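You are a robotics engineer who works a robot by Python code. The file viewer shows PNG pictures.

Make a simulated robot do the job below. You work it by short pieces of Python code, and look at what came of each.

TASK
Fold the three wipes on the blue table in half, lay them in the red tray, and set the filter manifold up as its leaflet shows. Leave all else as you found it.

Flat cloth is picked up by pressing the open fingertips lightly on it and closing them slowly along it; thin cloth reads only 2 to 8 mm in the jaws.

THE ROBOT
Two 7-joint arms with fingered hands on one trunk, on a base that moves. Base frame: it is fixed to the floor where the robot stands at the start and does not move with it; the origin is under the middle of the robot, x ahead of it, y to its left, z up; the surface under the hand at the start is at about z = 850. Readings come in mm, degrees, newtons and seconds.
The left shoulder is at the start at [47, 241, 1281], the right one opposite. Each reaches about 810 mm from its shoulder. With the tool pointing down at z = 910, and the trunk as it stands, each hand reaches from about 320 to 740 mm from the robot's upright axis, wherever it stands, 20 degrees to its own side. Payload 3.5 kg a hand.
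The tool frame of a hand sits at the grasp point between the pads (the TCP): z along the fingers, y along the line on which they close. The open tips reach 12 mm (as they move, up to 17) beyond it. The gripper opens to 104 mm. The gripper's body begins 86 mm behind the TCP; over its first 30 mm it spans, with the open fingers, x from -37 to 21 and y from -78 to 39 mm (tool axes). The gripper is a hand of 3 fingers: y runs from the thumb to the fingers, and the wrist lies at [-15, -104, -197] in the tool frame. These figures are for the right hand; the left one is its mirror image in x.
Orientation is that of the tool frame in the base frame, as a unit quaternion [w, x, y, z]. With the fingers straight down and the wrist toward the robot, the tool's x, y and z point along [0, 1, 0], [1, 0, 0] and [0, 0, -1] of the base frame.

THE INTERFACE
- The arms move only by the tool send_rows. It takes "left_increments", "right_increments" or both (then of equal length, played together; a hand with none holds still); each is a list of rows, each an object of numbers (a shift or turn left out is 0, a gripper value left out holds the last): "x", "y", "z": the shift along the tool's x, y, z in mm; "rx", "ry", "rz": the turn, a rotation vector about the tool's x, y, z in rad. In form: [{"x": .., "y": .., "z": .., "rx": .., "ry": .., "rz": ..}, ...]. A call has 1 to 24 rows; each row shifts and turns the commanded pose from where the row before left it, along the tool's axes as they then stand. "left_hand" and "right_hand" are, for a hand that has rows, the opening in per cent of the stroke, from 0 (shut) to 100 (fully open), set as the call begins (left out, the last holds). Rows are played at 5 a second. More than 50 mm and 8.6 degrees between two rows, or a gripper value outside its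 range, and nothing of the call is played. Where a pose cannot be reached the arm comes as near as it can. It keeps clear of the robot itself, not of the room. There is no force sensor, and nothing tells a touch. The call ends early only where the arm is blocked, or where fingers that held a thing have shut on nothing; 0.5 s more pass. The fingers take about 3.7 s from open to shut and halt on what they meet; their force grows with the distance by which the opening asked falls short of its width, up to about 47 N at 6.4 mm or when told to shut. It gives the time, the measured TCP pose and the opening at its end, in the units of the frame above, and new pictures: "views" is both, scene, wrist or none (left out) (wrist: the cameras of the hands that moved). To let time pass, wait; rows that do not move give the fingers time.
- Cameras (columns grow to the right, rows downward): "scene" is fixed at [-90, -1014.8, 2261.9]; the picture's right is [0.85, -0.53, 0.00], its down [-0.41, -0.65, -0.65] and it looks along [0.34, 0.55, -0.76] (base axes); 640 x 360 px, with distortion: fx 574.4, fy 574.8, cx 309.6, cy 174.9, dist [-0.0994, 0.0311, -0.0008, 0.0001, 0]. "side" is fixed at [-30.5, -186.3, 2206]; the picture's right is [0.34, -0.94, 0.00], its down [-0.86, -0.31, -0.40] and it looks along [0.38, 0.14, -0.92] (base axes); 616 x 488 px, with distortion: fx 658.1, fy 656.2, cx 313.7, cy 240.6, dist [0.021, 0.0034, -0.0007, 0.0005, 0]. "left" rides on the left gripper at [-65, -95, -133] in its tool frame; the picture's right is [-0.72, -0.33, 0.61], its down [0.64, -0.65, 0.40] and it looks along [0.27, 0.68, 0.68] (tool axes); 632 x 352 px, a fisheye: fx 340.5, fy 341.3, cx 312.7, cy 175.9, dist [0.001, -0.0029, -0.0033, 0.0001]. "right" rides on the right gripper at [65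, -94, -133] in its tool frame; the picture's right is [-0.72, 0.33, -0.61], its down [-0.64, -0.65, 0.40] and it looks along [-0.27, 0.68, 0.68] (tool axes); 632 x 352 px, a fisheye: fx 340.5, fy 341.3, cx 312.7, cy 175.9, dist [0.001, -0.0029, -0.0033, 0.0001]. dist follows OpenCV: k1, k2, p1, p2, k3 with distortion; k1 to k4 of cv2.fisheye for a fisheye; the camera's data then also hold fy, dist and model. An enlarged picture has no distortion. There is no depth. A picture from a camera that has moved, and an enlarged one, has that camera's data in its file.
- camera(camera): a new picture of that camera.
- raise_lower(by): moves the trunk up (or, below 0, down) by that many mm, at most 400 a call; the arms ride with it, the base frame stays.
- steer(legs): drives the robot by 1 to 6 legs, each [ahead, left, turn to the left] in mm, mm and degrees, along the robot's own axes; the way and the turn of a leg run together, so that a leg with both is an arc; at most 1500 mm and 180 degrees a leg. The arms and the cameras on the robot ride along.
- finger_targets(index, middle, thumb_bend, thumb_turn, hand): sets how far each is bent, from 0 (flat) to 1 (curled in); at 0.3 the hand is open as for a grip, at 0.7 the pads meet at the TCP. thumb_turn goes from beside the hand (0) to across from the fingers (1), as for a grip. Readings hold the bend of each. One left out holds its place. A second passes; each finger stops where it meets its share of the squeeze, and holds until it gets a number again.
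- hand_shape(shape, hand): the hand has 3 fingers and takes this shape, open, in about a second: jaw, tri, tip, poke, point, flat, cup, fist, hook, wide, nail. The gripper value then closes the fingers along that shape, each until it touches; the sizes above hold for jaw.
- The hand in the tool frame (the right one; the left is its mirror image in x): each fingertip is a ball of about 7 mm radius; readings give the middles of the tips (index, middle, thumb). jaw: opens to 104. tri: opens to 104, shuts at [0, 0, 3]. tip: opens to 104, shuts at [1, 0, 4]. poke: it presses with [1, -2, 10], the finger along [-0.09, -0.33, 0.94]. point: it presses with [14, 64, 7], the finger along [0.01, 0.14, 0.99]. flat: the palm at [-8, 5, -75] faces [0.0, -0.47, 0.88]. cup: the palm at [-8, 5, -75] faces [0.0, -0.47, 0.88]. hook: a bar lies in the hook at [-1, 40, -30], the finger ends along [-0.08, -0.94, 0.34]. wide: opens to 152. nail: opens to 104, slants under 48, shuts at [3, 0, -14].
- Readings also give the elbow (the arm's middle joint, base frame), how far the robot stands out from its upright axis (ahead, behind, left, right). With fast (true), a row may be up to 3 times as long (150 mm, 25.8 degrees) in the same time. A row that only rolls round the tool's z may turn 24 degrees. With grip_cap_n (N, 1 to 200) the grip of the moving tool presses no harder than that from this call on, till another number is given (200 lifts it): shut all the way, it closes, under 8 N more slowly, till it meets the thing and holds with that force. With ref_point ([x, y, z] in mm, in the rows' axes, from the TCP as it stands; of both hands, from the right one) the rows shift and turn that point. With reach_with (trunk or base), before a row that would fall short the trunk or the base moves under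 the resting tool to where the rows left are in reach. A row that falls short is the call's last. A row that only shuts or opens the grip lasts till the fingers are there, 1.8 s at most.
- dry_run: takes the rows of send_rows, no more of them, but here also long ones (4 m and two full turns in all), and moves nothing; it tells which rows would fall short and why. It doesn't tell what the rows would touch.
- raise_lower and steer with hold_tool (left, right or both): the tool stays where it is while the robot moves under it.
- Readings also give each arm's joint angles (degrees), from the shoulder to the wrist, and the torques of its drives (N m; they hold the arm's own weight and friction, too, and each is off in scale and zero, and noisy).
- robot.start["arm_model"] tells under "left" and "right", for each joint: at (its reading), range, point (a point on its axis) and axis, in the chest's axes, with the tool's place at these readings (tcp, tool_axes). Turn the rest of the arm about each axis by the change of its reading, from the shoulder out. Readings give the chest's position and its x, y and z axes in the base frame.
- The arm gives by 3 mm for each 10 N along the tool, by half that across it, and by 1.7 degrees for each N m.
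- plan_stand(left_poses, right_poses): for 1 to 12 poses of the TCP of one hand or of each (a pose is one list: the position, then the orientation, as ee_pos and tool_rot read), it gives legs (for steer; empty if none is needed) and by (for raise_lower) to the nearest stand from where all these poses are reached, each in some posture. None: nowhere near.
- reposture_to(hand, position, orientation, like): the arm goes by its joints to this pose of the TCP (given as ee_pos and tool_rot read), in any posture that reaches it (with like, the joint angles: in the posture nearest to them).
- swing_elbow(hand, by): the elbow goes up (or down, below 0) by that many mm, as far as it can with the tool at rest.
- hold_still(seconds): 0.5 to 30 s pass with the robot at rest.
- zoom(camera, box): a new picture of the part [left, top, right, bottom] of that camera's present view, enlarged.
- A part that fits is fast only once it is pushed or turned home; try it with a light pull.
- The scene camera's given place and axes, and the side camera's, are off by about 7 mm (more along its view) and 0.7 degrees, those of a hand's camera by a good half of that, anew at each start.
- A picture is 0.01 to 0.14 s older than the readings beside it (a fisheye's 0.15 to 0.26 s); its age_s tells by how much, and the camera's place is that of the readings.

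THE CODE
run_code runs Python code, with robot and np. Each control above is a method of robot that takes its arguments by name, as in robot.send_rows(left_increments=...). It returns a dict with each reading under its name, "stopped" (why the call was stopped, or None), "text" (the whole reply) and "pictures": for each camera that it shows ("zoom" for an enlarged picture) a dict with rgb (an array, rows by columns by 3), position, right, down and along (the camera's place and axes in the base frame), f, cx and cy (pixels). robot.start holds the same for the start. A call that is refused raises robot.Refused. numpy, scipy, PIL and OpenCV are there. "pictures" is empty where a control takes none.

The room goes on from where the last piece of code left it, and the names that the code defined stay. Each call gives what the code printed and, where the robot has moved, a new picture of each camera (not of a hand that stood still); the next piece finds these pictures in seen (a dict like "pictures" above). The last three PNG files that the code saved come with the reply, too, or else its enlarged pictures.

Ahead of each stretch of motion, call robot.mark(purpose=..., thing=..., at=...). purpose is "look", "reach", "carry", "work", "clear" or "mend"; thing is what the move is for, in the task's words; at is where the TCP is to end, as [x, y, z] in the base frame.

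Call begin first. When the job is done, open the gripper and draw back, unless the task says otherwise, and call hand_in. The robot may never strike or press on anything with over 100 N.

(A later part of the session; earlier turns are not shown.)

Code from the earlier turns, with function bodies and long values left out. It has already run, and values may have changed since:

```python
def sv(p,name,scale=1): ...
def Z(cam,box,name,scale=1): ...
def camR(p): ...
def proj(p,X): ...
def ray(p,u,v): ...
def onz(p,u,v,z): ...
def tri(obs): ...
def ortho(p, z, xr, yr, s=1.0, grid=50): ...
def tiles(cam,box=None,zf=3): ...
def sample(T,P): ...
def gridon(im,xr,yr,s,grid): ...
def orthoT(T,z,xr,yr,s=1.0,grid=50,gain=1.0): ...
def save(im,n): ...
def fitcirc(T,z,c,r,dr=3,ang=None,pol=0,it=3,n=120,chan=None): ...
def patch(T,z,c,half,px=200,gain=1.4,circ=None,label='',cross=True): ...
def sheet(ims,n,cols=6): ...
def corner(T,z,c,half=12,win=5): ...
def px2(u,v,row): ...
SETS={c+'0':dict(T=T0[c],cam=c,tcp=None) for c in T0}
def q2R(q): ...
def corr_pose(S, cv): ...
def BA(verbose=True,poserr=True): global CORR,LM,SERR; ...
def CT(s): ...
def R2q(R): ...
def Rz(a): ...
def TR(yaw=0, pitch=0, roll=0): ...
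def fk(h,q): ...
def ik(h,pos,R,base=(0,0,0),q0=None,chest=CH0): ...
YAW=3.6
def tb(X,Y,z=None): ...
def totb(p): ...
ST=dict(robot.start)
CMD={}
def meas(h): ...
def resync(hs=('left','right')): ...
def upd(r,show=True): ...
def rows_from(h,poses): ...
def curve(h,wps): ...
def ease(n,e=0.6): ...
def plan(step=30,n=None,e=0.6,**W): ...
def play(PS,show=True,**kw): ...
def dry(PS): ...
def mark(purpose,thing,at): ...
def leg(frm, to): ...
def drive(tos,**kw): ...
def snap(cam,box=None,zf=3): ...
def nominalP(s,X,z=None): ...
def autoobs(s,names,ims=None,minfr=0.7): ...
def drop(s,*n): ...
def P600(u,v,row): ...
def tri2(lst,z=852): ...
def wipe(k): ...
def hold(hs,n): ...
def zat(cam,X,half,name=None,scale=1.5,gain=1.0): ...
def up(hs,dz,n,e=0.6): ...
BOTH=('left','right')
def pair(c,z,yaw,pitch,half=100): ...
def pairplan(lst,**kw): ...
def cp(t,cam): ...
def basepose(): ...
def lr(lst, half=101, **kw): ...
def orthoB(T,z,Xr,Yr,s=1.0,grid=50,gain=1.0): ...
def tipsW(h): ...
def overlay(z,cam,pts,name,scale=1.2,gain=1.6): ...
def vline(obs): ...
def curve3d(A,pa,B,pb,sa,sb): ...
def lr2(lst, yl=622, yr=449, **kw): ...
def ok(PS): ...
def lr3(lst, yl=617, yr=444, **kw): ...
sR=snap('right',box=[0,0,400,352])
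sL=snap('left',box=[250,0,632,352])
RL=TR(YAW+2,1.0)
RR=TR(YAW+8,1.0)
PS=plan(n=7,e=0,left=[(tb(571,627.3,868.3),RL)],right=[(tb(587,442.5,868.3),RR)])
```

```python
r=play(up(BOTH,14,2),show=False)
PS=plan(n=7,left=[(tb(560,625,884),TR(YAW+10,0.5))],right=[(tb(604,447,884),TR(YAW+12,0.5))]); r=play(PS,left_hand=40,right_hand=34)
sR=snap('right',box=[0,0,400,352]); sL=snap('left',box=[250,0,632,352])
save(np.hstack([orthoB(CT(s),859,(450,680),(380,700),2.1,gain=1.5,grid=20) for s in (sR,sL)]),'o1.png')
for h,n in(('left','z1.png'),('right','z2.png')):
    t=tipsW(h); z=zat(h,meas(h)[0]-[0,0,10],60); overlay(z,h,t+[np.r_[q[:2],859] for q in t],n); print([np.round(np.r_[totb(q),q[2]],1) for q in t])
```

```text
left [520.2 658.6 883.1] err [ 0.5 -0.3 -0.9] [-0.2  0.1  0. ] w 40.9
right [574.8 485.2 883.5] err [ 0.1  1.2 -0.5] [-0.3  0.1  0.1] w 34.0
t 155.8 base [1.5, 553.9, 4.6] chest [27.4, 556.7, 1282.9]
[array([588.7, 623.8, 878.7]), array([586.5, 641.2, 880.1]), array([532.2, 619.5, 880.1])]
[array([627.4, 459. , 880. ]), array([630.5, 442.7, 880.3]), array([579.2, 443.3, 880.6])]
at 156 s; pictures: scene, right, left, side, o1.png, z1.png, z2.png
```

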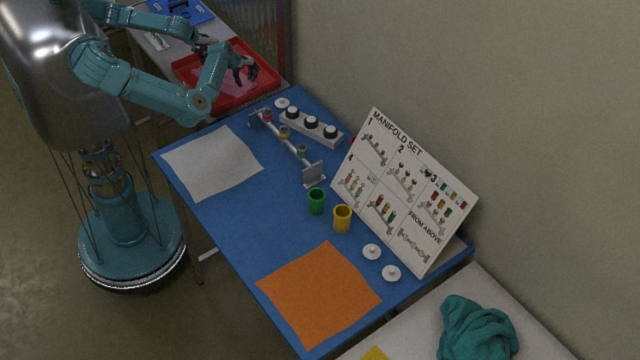

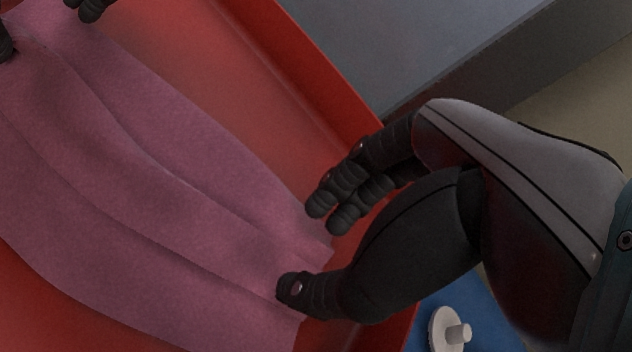

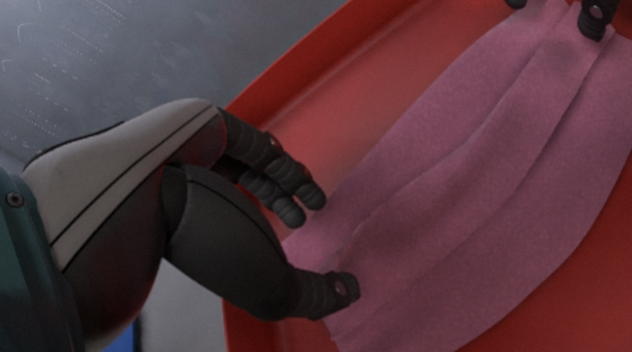

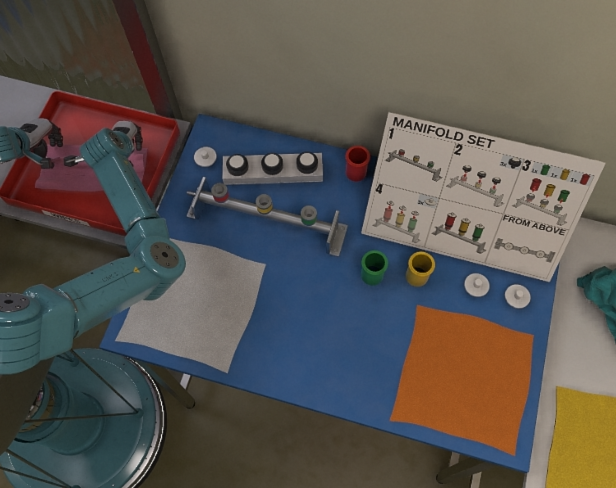

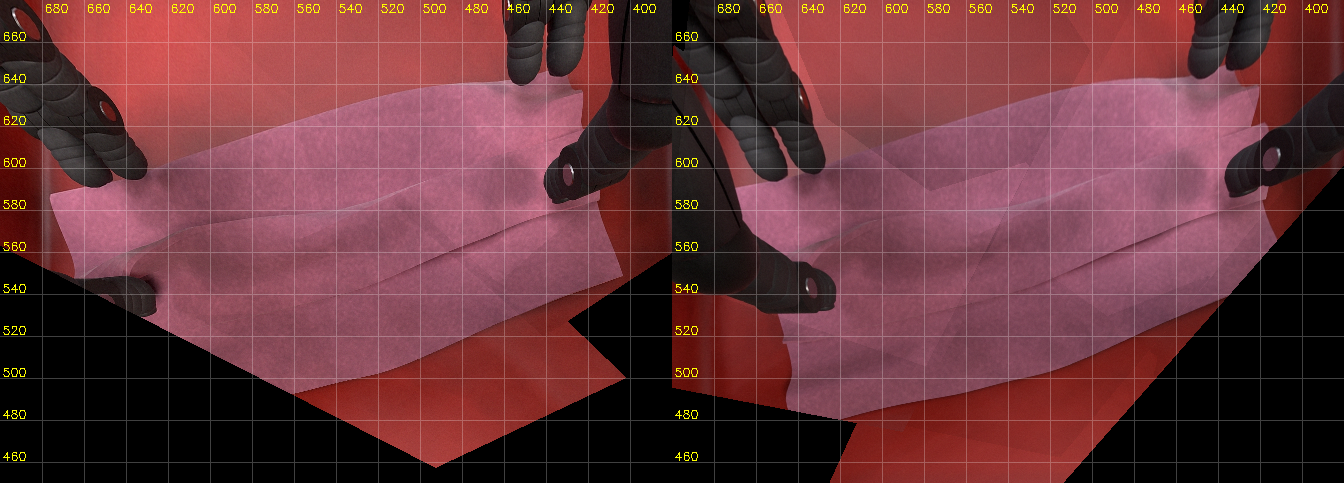

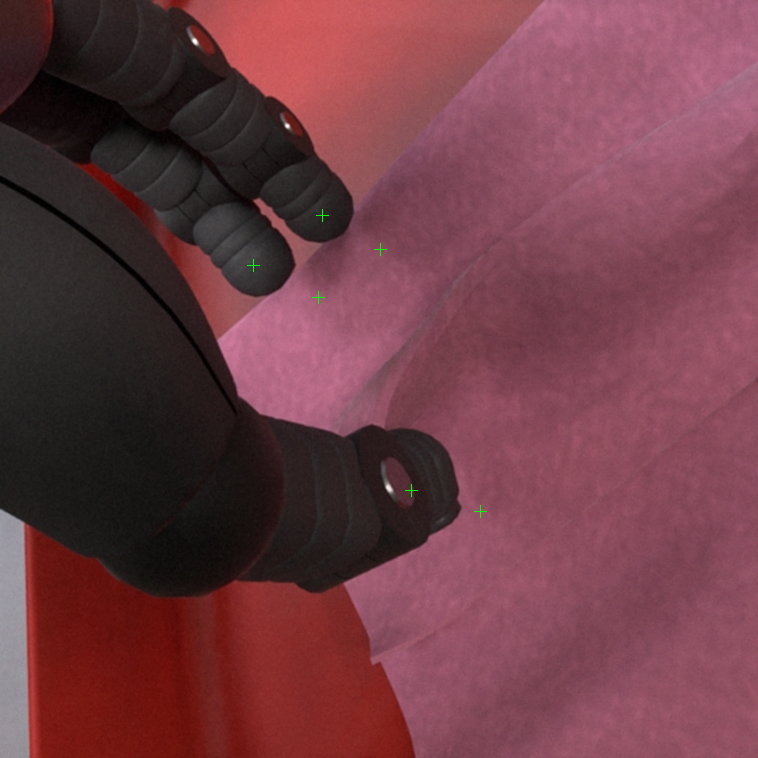

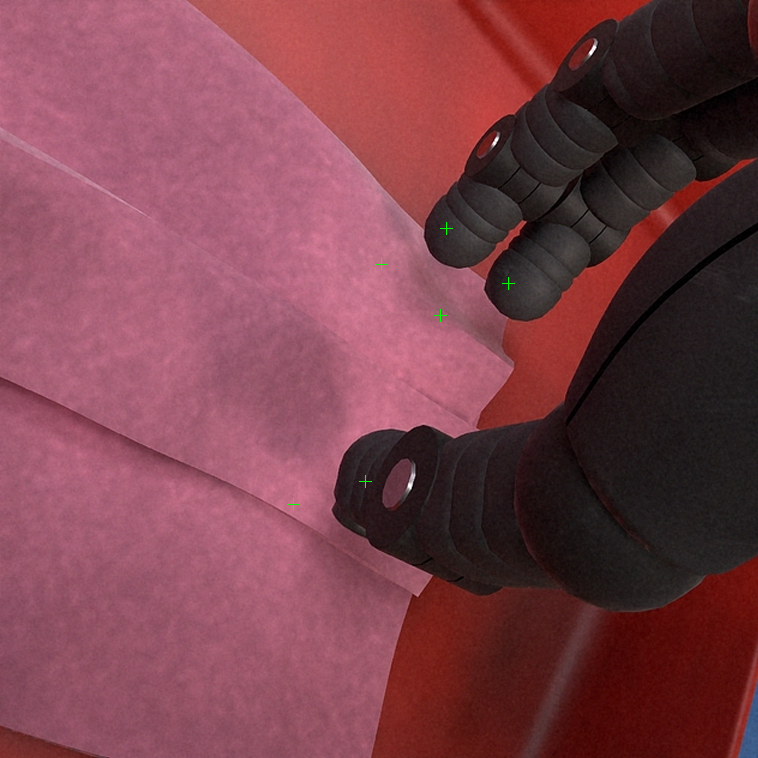

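```python
import inspect
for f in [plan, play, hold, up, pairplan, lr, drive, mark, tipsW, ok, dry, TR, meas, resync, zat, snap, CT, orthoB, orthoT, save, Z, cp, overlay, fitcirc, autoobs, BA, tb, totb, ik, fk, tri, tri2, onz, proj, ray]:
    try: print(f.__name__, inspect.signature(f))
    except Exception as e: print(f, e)
for h in BOTH:
    p,R=meas(h); print(h, np.round(totb(p),1), np.round(p,1))
print(list(SETS.keys()))
print(ST.keys())
```

```text
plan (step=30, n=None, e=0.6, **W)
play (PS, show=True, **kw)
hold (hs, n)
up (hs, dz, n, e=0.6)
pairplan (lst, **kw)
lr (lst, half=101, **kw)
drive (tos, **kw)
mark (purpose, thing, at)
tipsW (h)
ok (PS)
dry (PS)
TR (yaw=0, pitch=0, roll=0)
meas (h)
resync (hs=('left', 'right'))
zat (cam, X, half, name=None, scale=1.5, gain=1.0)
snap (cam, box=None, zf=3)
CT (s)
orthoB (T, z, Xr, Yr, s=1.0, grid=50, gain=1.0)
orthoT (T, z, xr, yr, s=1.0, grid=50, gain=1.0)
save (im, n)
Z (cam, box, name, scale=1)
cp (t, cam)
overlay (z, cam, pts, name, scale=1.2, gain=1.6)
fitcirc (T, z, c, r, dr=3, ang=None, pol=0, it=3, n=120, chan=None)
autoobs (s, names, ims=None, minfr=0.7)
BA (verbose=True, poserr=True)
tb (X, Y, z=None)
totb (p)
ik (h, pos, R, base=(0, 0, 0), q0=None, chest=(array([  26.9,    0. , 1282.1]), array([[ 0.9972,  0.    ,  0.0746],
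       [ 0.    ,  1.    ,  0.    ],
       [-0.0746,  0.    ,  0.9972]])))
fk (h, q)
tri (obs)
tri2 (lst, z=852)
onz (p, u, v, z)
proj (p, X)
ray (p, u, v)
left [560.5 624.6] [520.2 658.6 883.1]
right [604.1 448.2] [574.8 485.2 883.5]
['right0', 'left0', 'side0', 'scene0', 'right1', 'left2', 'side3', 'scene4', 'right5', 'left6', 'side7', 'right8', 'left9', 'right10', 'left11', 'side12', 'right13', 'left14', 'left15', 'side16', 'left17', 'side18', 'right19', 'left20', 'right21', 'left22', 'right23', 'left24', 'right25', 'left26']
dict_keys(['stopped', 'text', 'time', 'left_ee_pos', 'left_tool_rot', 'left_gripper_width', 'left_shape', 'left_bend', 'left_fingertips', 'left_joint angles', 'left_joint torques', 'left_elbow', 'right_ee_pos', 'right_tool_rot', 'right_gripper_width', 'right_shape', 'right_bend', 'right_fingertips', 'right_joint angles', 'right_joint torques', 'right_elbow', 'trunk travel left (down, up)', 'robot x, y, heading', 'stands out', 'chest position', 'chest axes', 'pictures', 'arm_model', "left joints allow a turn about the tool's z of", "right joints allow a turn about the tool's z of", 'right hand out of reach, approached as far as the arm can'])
at 156 s; pictures: none, as the robot has not moved
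```

```python
z1=zat('side',tb(560,540,858),230,'a.png',1.2,1.3)
l=robot.camera(camera='left')['pictures']['left']; r=robot.camera(camera='right')['pictures']['right']
from PIL import Image
im=np.vstack([l['rgb'],r['rgb']])
Image.fromarray(im).resize((int(632*1.6),int(704*1.6)),Image.LANCZOS).save('b.png')
for h in BOTH:
    print(h,[np.round(totb(t),1) for t in tipsW(h)], [round(t[2],1) for t in tipsW(h)])
import dis
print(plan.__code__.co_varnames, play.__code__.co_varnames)
```

```text
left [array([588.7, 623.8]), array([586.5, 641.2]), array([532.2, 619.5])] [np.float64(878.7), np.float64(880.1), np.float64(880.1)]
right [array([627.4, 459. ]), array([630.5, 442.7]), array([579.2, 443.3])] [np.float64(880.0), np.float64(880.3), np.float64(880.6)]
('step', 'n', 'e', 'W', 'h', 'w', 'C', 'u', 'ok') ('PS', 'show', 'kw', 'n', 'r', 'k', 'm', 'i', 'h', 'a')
at 156 s; pictures: a.png, b.png
```

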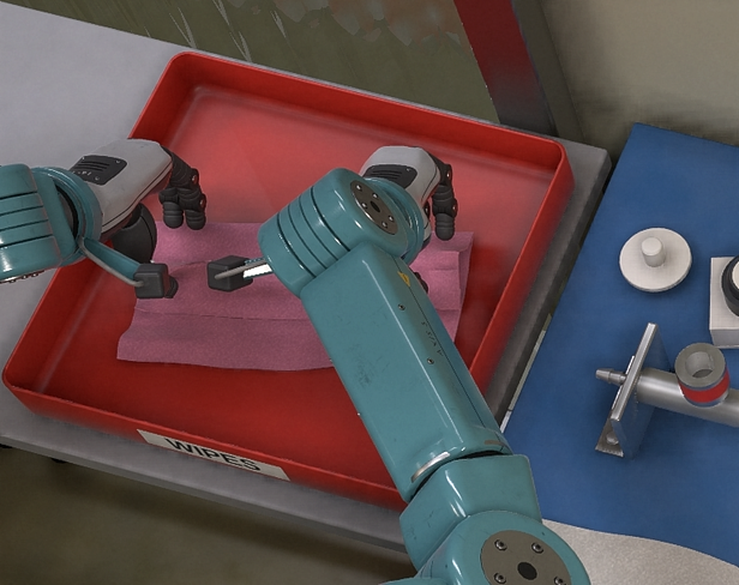

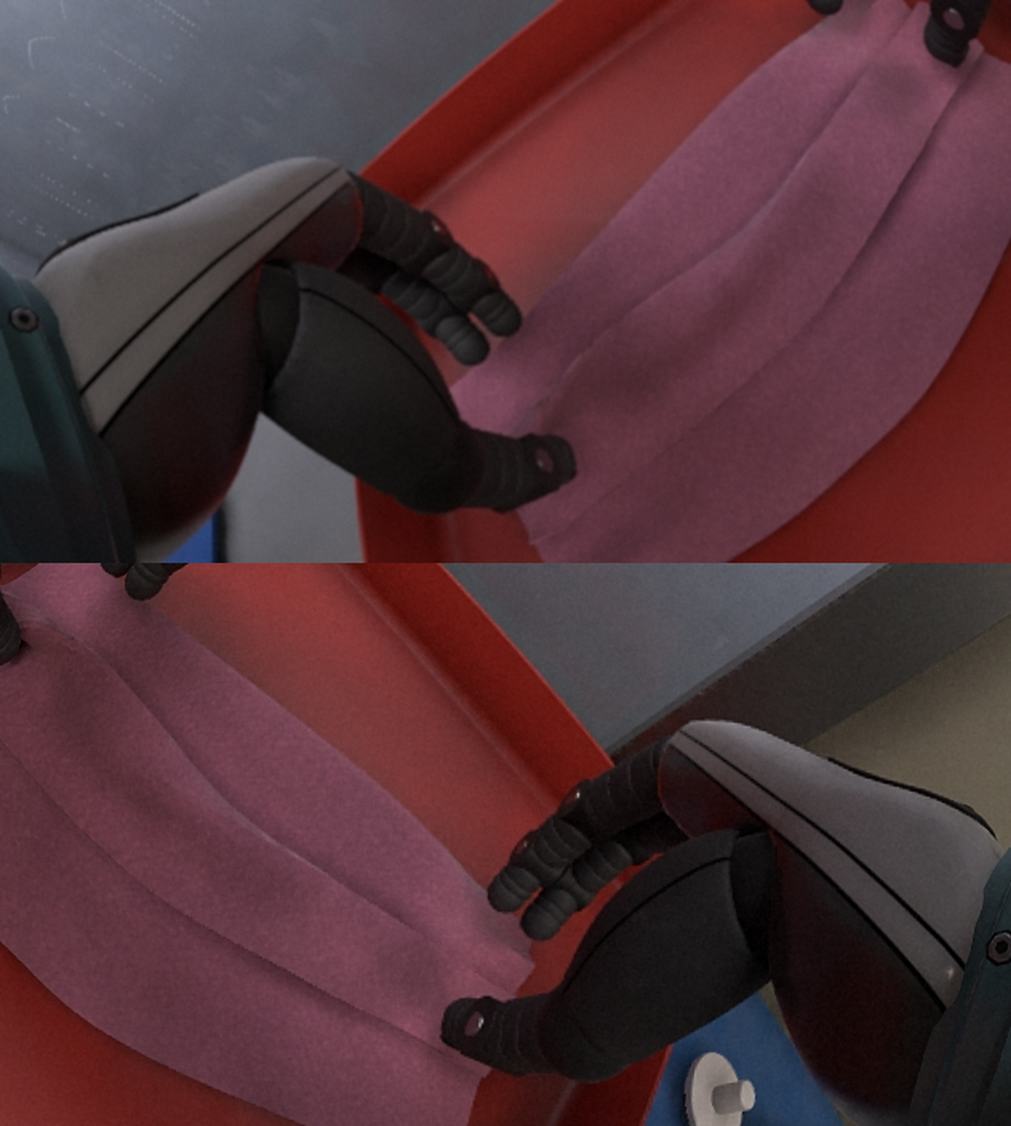

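```python
import cv2
sl=snap('left'); sr=snap('right')
print(sl,sr)
ims=[]
for s in (sl,sr):
    im=orthoB(CT(s),860,(450,700),(380,700),s=2.2,grid=50,gain=1.5)
    print(type(im), getattr(im,'shape',None))
    ims.append(np.array(im))
save(np.hstack(ims),'a.png')
```

```text
left27 right28
<class 'numpy.ndarray'> (550, 704, 3)
<class 'numpy.ndarray'> (550, 704, 3)
at 156 s; pictures: a.png
```

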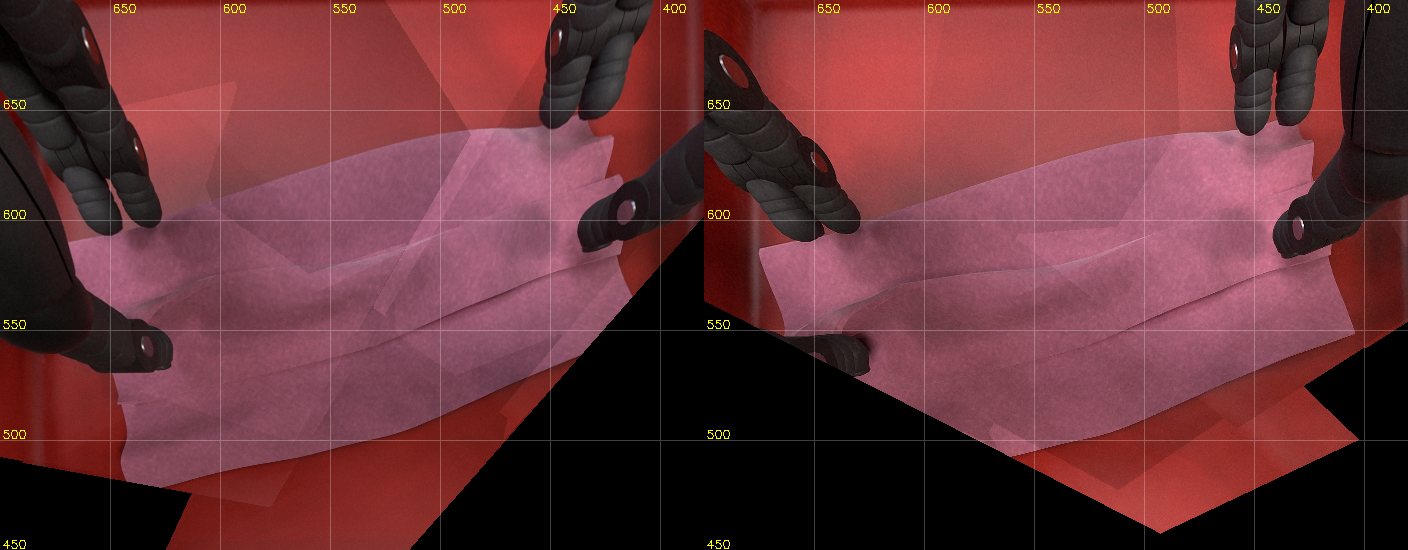

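```python
mark('mend','pink wipe',tb(560,625,866.3))
PS=plan(n=4,left=[(tb(560.5,625,866.3),TR(YAW+10,0.5))],right=[(tb(608,448,866.3),TR(YAW+12,0.5))])
if ok(PS): play(PS,right_hand=31)
for h in BOTH:
    print(h,[np.round(totb(t),1) for t in tipsW(h)], [round(float(t[2]),1) for t in tipsW(h)])
sl=snap('left'); sr=snap('right')
save(np.hstack([orthoB(CT(s),860,(450,700),(380,700),s=2.2,grid=50,gain=1.5) for s in (sl,sr)]),'a.png')
```

```text
every row is in reach
left fingertips at the last pose, as now bent (base frame): [[549.0, 660.0, 862.0], [545.0, 676.0, 862.0], [493.0, 652.0, 862.0]]
right fingertips at the last pose, as now bent (base frame): [[600.0, 498.0, 862.0], [606.0, 482.0, 862.0], [554.0, 478.0, 863.0]]
left [521.  659.3 867.6] err [0.9 0.3 1.3] [-0.1  0.   0. ] w 40.9
right [579.  485.6 868.3] err [0.3 0.3 2. ] [-0.2 -0.   0.1] w 32.0
t 156.9 base [1.5, 553.9, 4.6] chest [26.5, 556.5, 1283.1]
left [array([589.6, 624.5]), array([587.3, 641.9]), array([533.1, 620.2])] [863.2, 864.6, 864.6]
right [array([629.4, 459.7]), array([634. , 442.4]), array([584.9, 443.1])] [865.4, 864.5, 865.2]
at 157 s; pictures: scene, right, left, side, a.png
```

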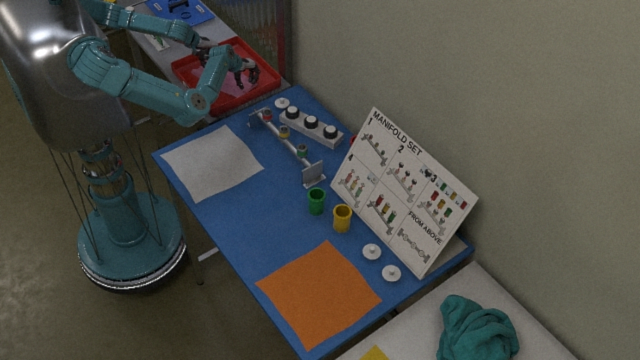

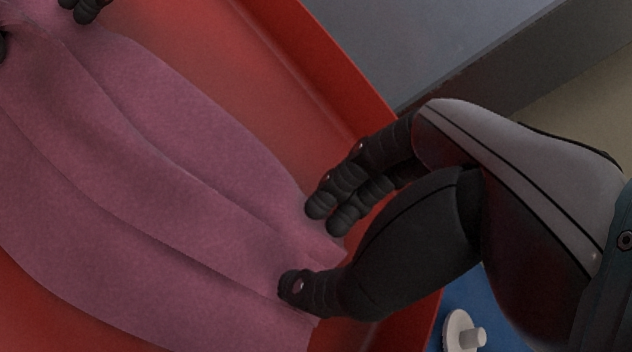

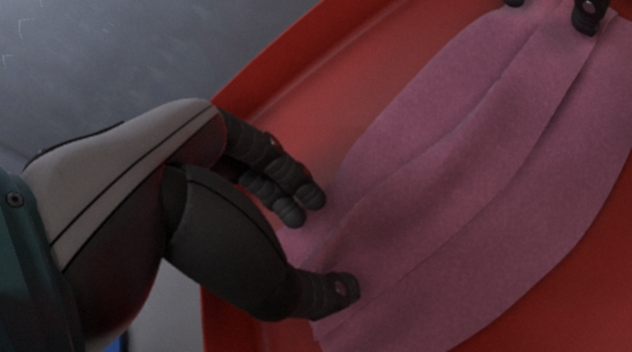

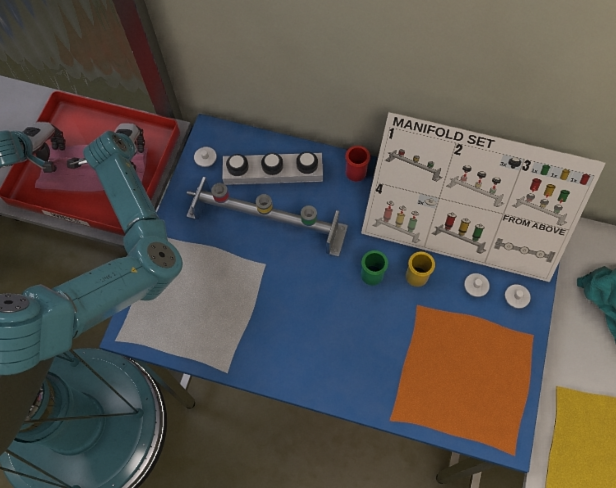

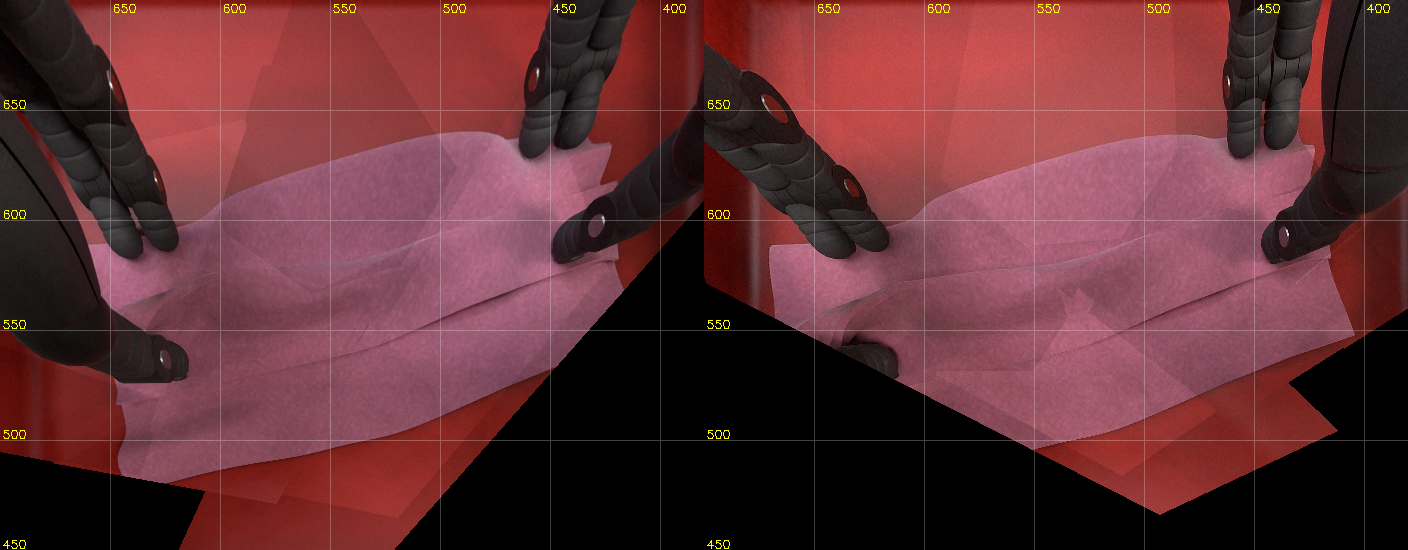

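```python
def hd(y): return np.array([np.cos(np.radians(y)),np.sin(np.radians(y)),0])
pl=tb(560.5,625,866.3)-19.5*hd(YAW+10); pr=tb(608,448,866.6)-18.5*hd(YAW+12)
mark('mend','pink wipe',pl)
PS=plan(n=7,e=0,left=[(pl,TR(YAW+10,0.5))],right=[(pr,TR(YAW+12,0.5))])
if ok(PS): play(PS,left_hand=78,right_hand=67)
for h in BOTH:
    print(h,[np.round(totb(t),1) for t in tipsW(h)], [round(float(t[2]),1) for t in tipsW(h)])
sl=snap('left'); sr=snap('right')
save(np.hstack([orthoB(CT(s),860,(450,700),(380,700),s=2.2,grid=50,gain=1.5) for s in (sl,sr)]),'a.png')
```

```text
every row is in reach
left fingertips at the last pose, as now bent (base frame): [[530.0, 655.0, 862.0], [526.0, 672.0, 862.0], [474.0, 648.0, 862.0]]
right fingertips at the last pose, as now bent (base frame): [[582.0, 493.0, 863.0], [587.0, 476.0, 863.0], [538.0, 474.0, 863.0]]
left [500.8 654.1 867. ] err [-0.4 -0.3  0.7] [-0.2  0.2  0. ] w 80.9
right [560.4 480.2 867.4] err [-0.5 -0.1  0.8] [-0.3  0.3  0.1] w 68.0
t 158.9 base [1.5, 553.9, 4.6] chest [26.6, 556.5, 1283.3]
left [array([587.8, 623.6]), array([585.3, 640.5]), array([493.5, 613. ])] [863.0, 863.1, 863.9]
right [array([628.9, 458.8]), array([633.7, 441.4]), array([547. , 435.1])] [863.1, 863.2, 865.4]
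at 159 s; pictures: scene, right, left, side, a.png
```

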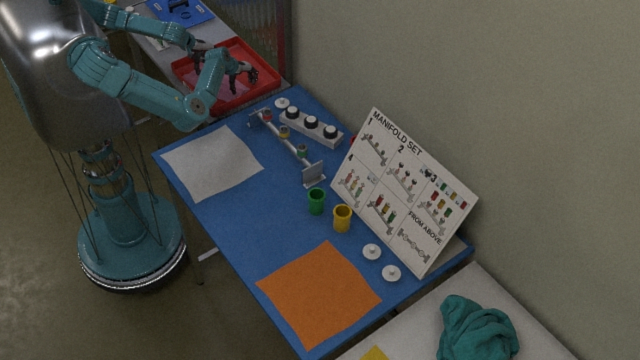

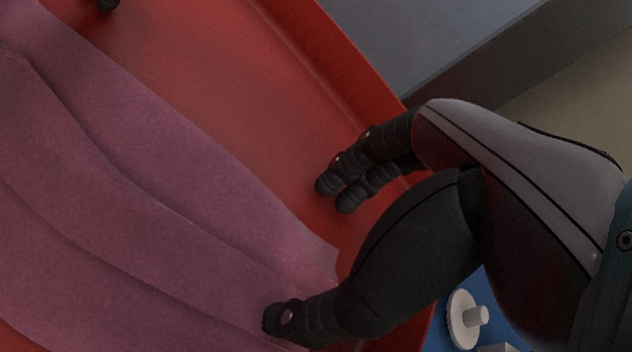

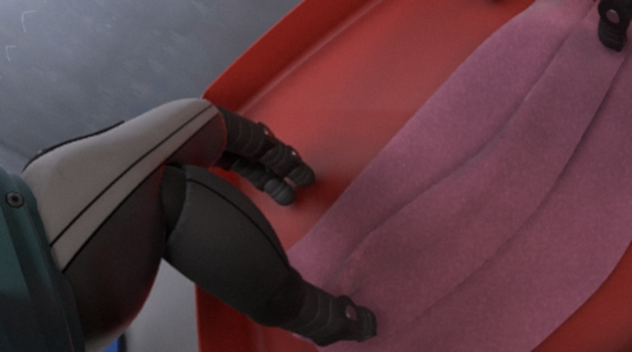

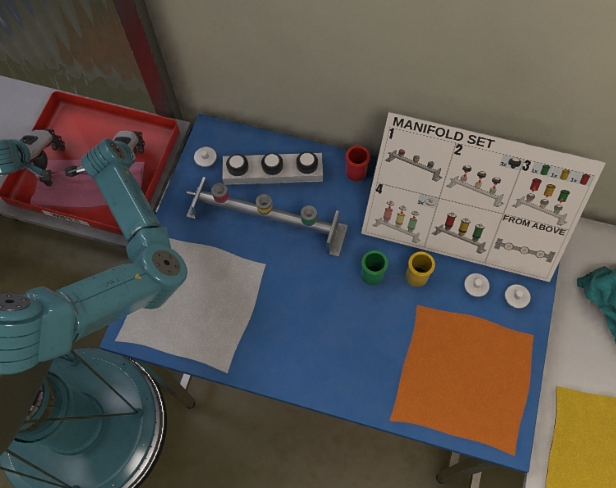

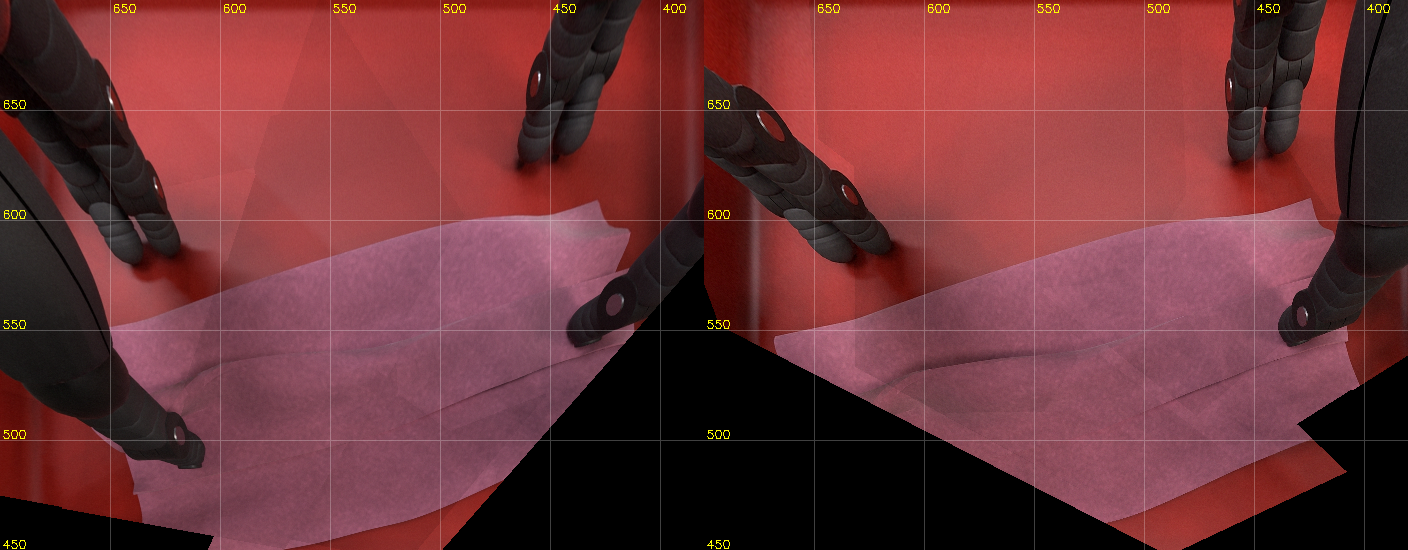

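```python
pl=tb(516,620,882); pr=tb(567,443,882)
mark('mend','pink wipe',pl)
PS=plan(n=2,left=[(CMD['left'][0]+[0,0,15],CMD['left'][1])],right=[(CMD['right'][0]+[0,0,15],CMD['right'][1])])
if ok(PS): play(PS,show=False)
PS=plan(n=8,left=[(pl,TR(YAW+13,0.0))],right=[(pr,TR(YAW+13,-0.5))])
if ok(PS): play(PS,left_hand=30,right_hand=27)
for h in BOTH:
    print(h,[np.round(totb(t),1) for t in tipsW(h)], [round(float(t[2]),1) for t in tipsW(h)])
sl=snap('left'); sr=snap('right')
def tipov(s,Xr,Yr,sc,z=860,gain=1.5):
    im=orthoB(CT(s),z,Xr,Yr,s=sc,grid=50,gain=gain).copy()
    for h in BOTH:
        for t in tipsW(h):
            q=totb(t); cv2.circle(im,(int((Yr[1]-q[1])*sc),int((Xr[1]-q[0])*sc)),int(4*sc),(0,255,0),1)
    return im
save(np.hstack([tipov(s,(420,670),(380,700),2.2) for s in (sl,sr)]),'a.png')
```

```text
every row is in reach
left fingertips at the last pose, as now bent (base frame): [[549.0, 660.0, 877.0], [545.0, 676.0, 878.0], [456.0, 643.0, 877.0]]
right fingertips at the last pose, as now bent (base frame): [[600.0, 498.0, 878.0], [605.0, 481.0, 878.0], [520.0, 469.0, 879.0]]
every row is in reach
left fingertips at the last pose, as now bent (base frame): [[523.0, 659.0, 877.0], [519.0, 675.0, 878.0], [431.0, 638.0, 878.0]]
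right fingertips at the last pose, as now bent (base frame): [[577.0, 496.0, 877.0], [582.0, 479.0, 877.0], [497.0, 466.0, 879.0]]
left [476.7 651.4 881. ] err [ 0.6  0.2 -1. ] [-0.2  0.1 -0.1] w 30.7
right [538.4 477.6 882.2] err [ 0.3 -0.1  0.2] [-0.1 -0.3  0.1] w 27.1
t 162.0 base [1.5, 553.9, 4.6] chest [27.3, 556.6, 1283.3]
left [array([538.9, 619. ]), array([537.5, 636.4]), array([493.3, 614.9])] [876.8, 876.8, 878.2]
right [array([586.8, 453.2]), array([589.5, 437. ]), array([545.2, 436.5])] [878.2, 878.4, 878.9]
at 162 s; pictures: scene, right, left, side, a.png
```

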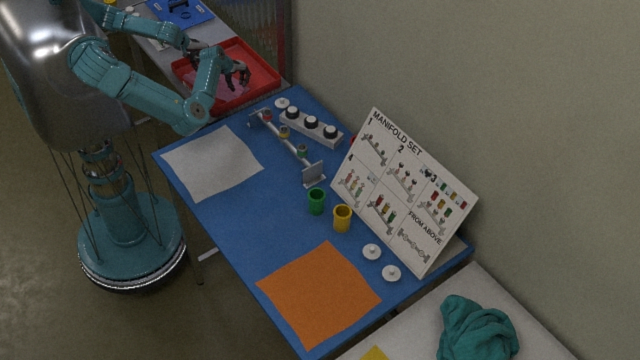

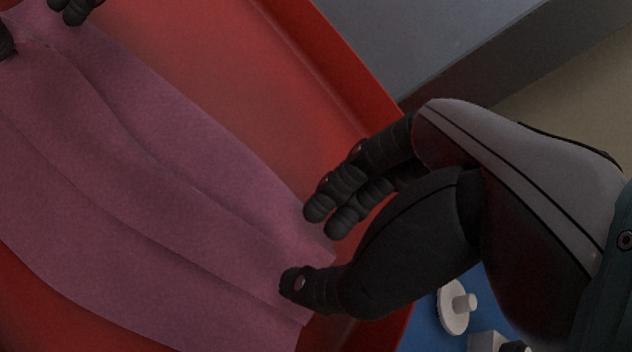

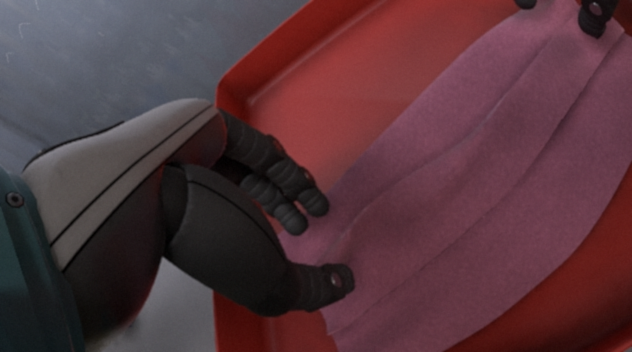

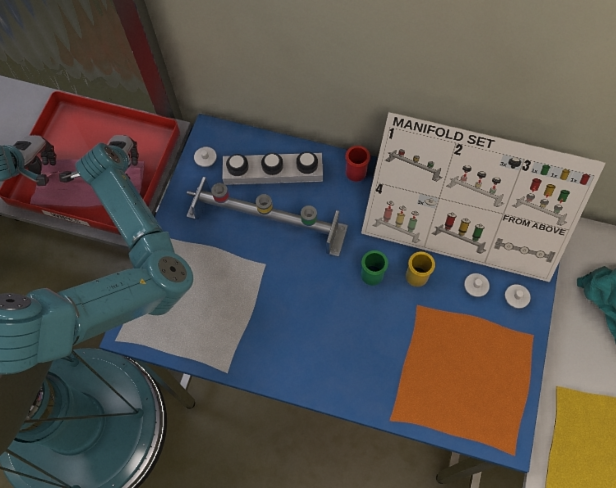

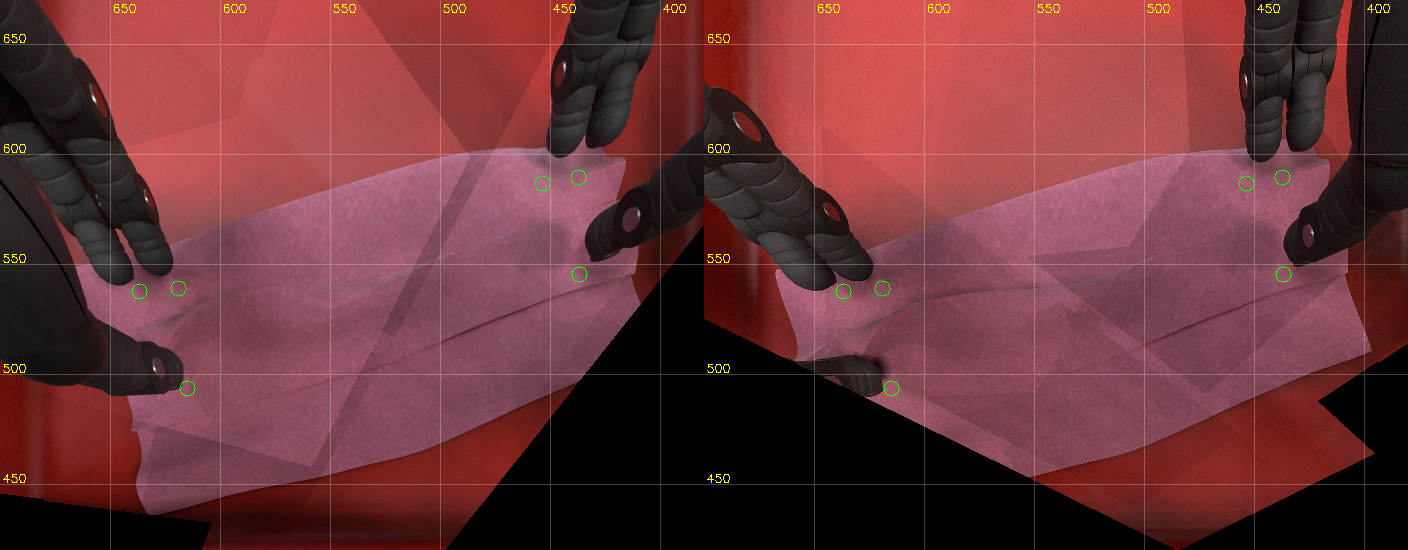

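```python
RL=TR(YAW+13,0.2); RR=TR(YAW+13,-0.9)
pl=tb(515,620,866.0); pr=tb(565,443,866.0)
mark('mend','pink wipe',pl)
PS=plan(n=4,left=[(pl,RL)],right=[(pr,RR)])
if ok(PS): play(PS)
for h in BOTH:
    print(h,[np.round(totb(t),1) for t in tipsW(h)], [round(float(t[2]),1) for t in tipsW(h)])
sl=snap('left'); sr=snap('right')
imA=np.hstack([tipov(s,(420,640),(380,700),2.2) for s in (sl,sr)])
pl2=pl-7.5*hd(YAW+13); pr2=pr-7.5*hd(YAW+13)
PS=plan(n=2,e=0,left=[(pl2,RL)],right=[(pr2,RR)])
if ok(PS): play(PS,left_hand=44,right_hand=41)
for h in BOTH:
    print(h,[np.round(totb(t),1) for t in tipsW(h)], [round(float(t[2]),1) for t in tipsW(h)])
sl=snap('left'); sr=snap('right')
imB=np.hstack([tipov(s,(420,640),(380,700),2.2) for s in (sl,sr)])
save(np.vstack([imA,imB]),'a.png')
```

```text
every row is in reach
left fingertips at the last pose, as now bent (base frame): [[498.0, 652.0, 861.0], [494.0, 668.0, 861.0], [453.0, 644.0, 862.0]]
right fingertips at the last pose, as now bent (base frame): [[555.0, 490.0, 862.0], [560.0, 473.0, 862.0], [515.0, 470.0, 863.0]]
left [475.8 650.5 867.7] err [ 0.7 -0.6  1.7] [ 0.1  0.1 -0.2] w 30.7
right [536.5 477.9 867.7] err [0.4 0.3 1.7] [-0.2  0.1  0.1] w 27.4
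t 163.2 base [1.5, 553.9, 4.6] chest [26.6, 556.5, 1283.3]
left [array([537.9, 618.2]), array([535.4, 634.9]), array([492.4, 614.1])] [863.7, 863.8, 864.7]
right [array([584.8, 453.6]), array([587.6, 437.4]), array([543.4, 438.6])] [863.4, 863.7, 865.1]
every row is in reach
left fingertips at the last pose, as now bent (base frame): [[491.0, 649.0, 861.0], [486.0, 666.0, 861.0], [445.0, 642.0, 862.0]]
right fingertips at the last pose, as now bent (base frame): [[548.0, 487.0, 861.0], [553.0, 471.0, 861.0], [508.0, 469.0, 863.0]]
left [468.7 648.4 867. ] err [ 0.8 -0.6  1. ] [ 0.2 -0.1 -0.2] w 50.5
right [529.5 475.9 867.1] err [0.6 0.4 1.1] [-0.2 -0.1  0.1] w 47.2
t 164.1 base [1.5, 553.9, 4.6] chest [26.8, 556.5, 1283.2]
left [array([539.5, 619.1]), array([538.7, 635.7]), array([476.7, 610.1])] [863.5, 864.6, 864.5]
right [array([585.2, 453.6]), array([591. , 438.2]), array([527.1, 434.1])] [862.3, 863.6, 864.2]
at 165 s; pictures: scene, right, left, side, a.png
```

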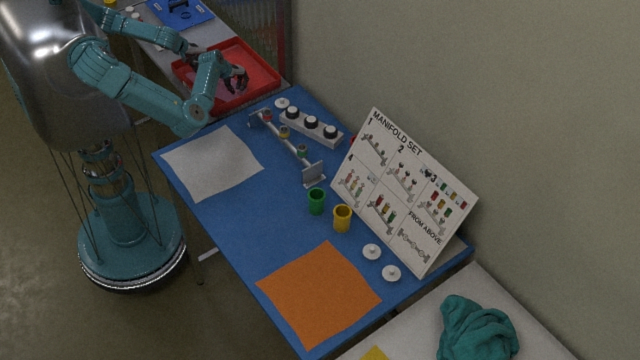

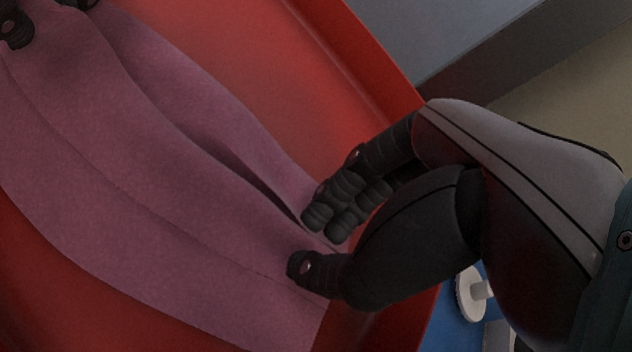

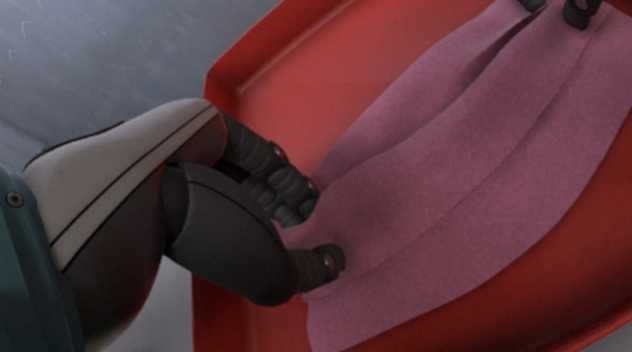

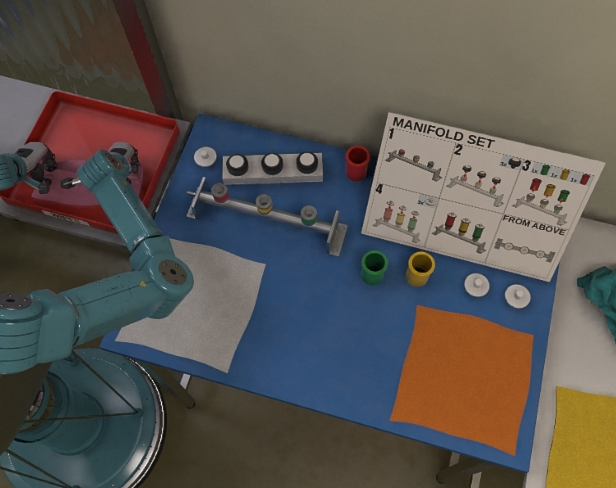

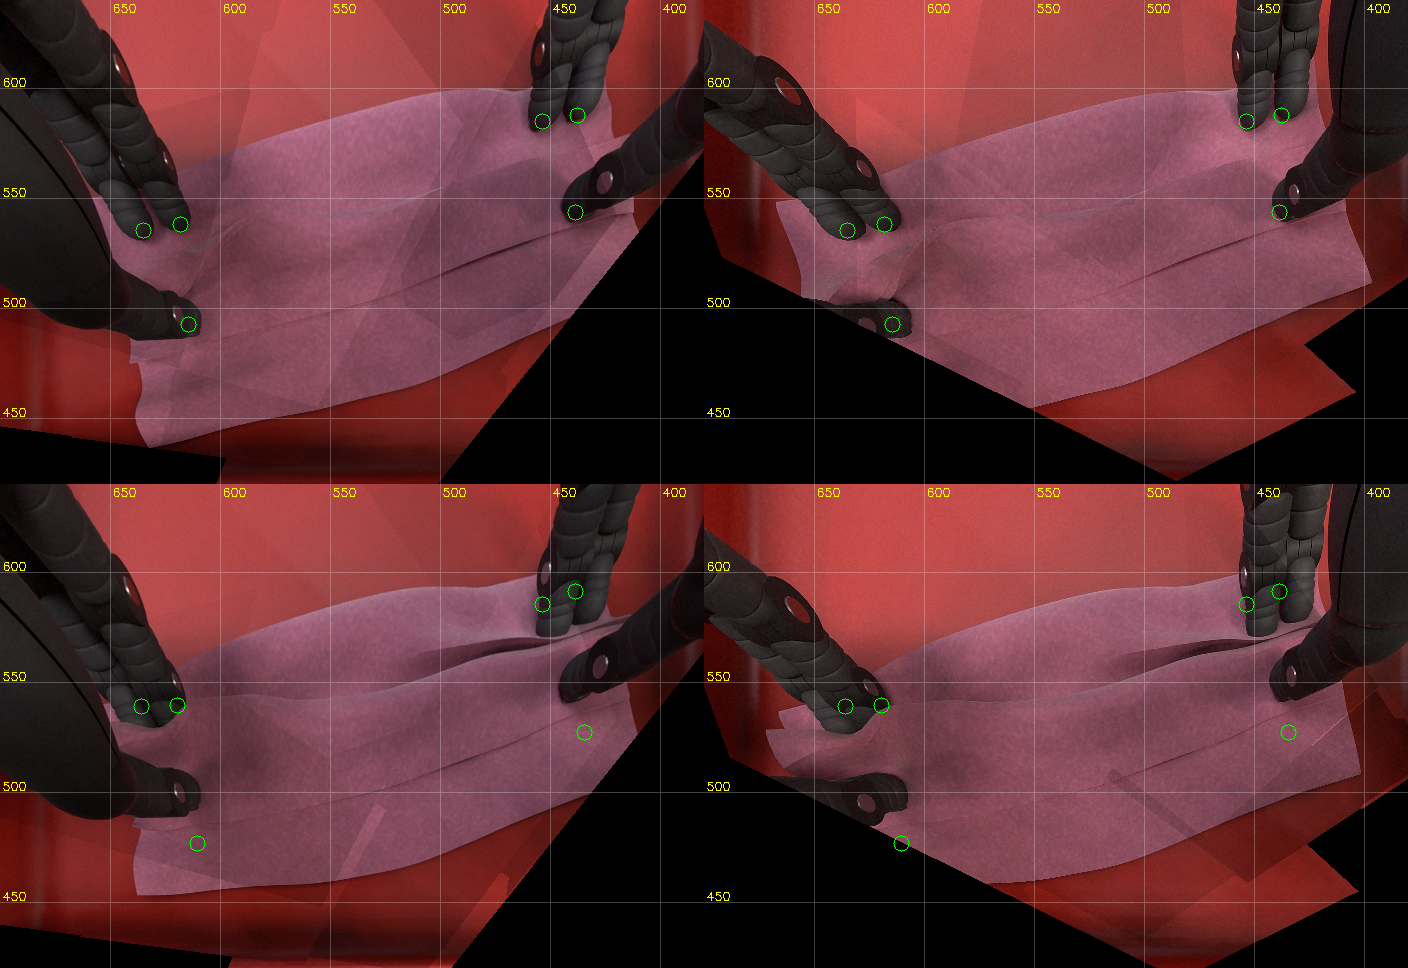

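```python
r=robot.camera(camera='left')
print(r['text'][:1800])
print({k:r[k] for k in r if 'width' in k or 'bend' in k or 'fingertips' in k or k=='time'})
```

```text
taken
{}
at 165 s; pictures: none, as the robot has not moved
```

```python
r=robot.hold_still(seconds=0.5)
print(r['text'][:2500])
ST.update(r)
for h in BOTH:
    print(h,[np.round(totb(t),1) for t in tipsW(h)], [round(float(t[2]),1) for t in tipsW(h)])
sl=snap('left'); sr=snap('right')
imB=np.hstack([tipov(s,(420,640),(380,700),2.2) for s in (sl,sr)])
save(imB,'a.png')
```

```text
time: 165.8
left_ee_pos: [469.1, 648.8, 867.0]
left_tool_rot: [0.0, 0.599, 0.801, 0.003]
left_gripper_width: 22.4
left_shape: jaw
left_bend: [0.65, 0.61, 0.63, 1.0]
left_fingertips: [[-5.9, 15.3, 2.6], [11.2, 18.6, 3.4], [0.3, -14.0, 2.2]]
left_joint angles: [42.9, 16.0, -68.0, 95.3, 5.1, -88.0, 77.1]
left_joint torques: [8.32, -0.71, 3.85, 2.81, 0.01, -0.07, -0.26]
left_elbow: [217.0, 871.0, 1056.0]
right_ee_pos: [529.8, 475.9, 867.1]
right_tool_rot: [-0.003, 0.597, 0.802, -0.007]
right_gripper_width: 19.1
right_shape: jaw
right_bend: [0.66, 0.63, 0.62, 1.0]
right_fingertips: [[5.1, 14.1, 3.8], [-10.8, 17.1, 4.1], [-0.3, -14.6, 1.7]]
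right_joint angles: [42.0, 27.1, -57.1, 92.2, 21.8, -65.3, 42.3]
right_joint torques: [10.22, 1.47, 4.05, 2.98, -0.02, 0.14, -0.09]
right_elbow: [259.0, 217.0, 1070.0]
trunk travel left (down, up): [-377.0, 377.0]
robot x, y, heading: [1.5, 553.9, 4.6]
stands out: [580.0, 240.0, 360.0, 430.0]
chest position: [27.0, 556.6, 1283.2]
chest axes: [[0.9941, 0.0801, -0.0737], [-0.0803, 0.9968, 0.0], [0.0734, 0.0059, 0.9973]]
left [array([525.2, 615.7]), array([524.6, 633.1]), array([495.2, 615.3])] [864.5, 863.7, 864.7]
right [array([571.2, 449.8]), array([577.7, 435. ]), array([544.5, 438.1])] [863.1, 862.8, 865.6]
at 166 s; pictures: scene, side, a.png
```

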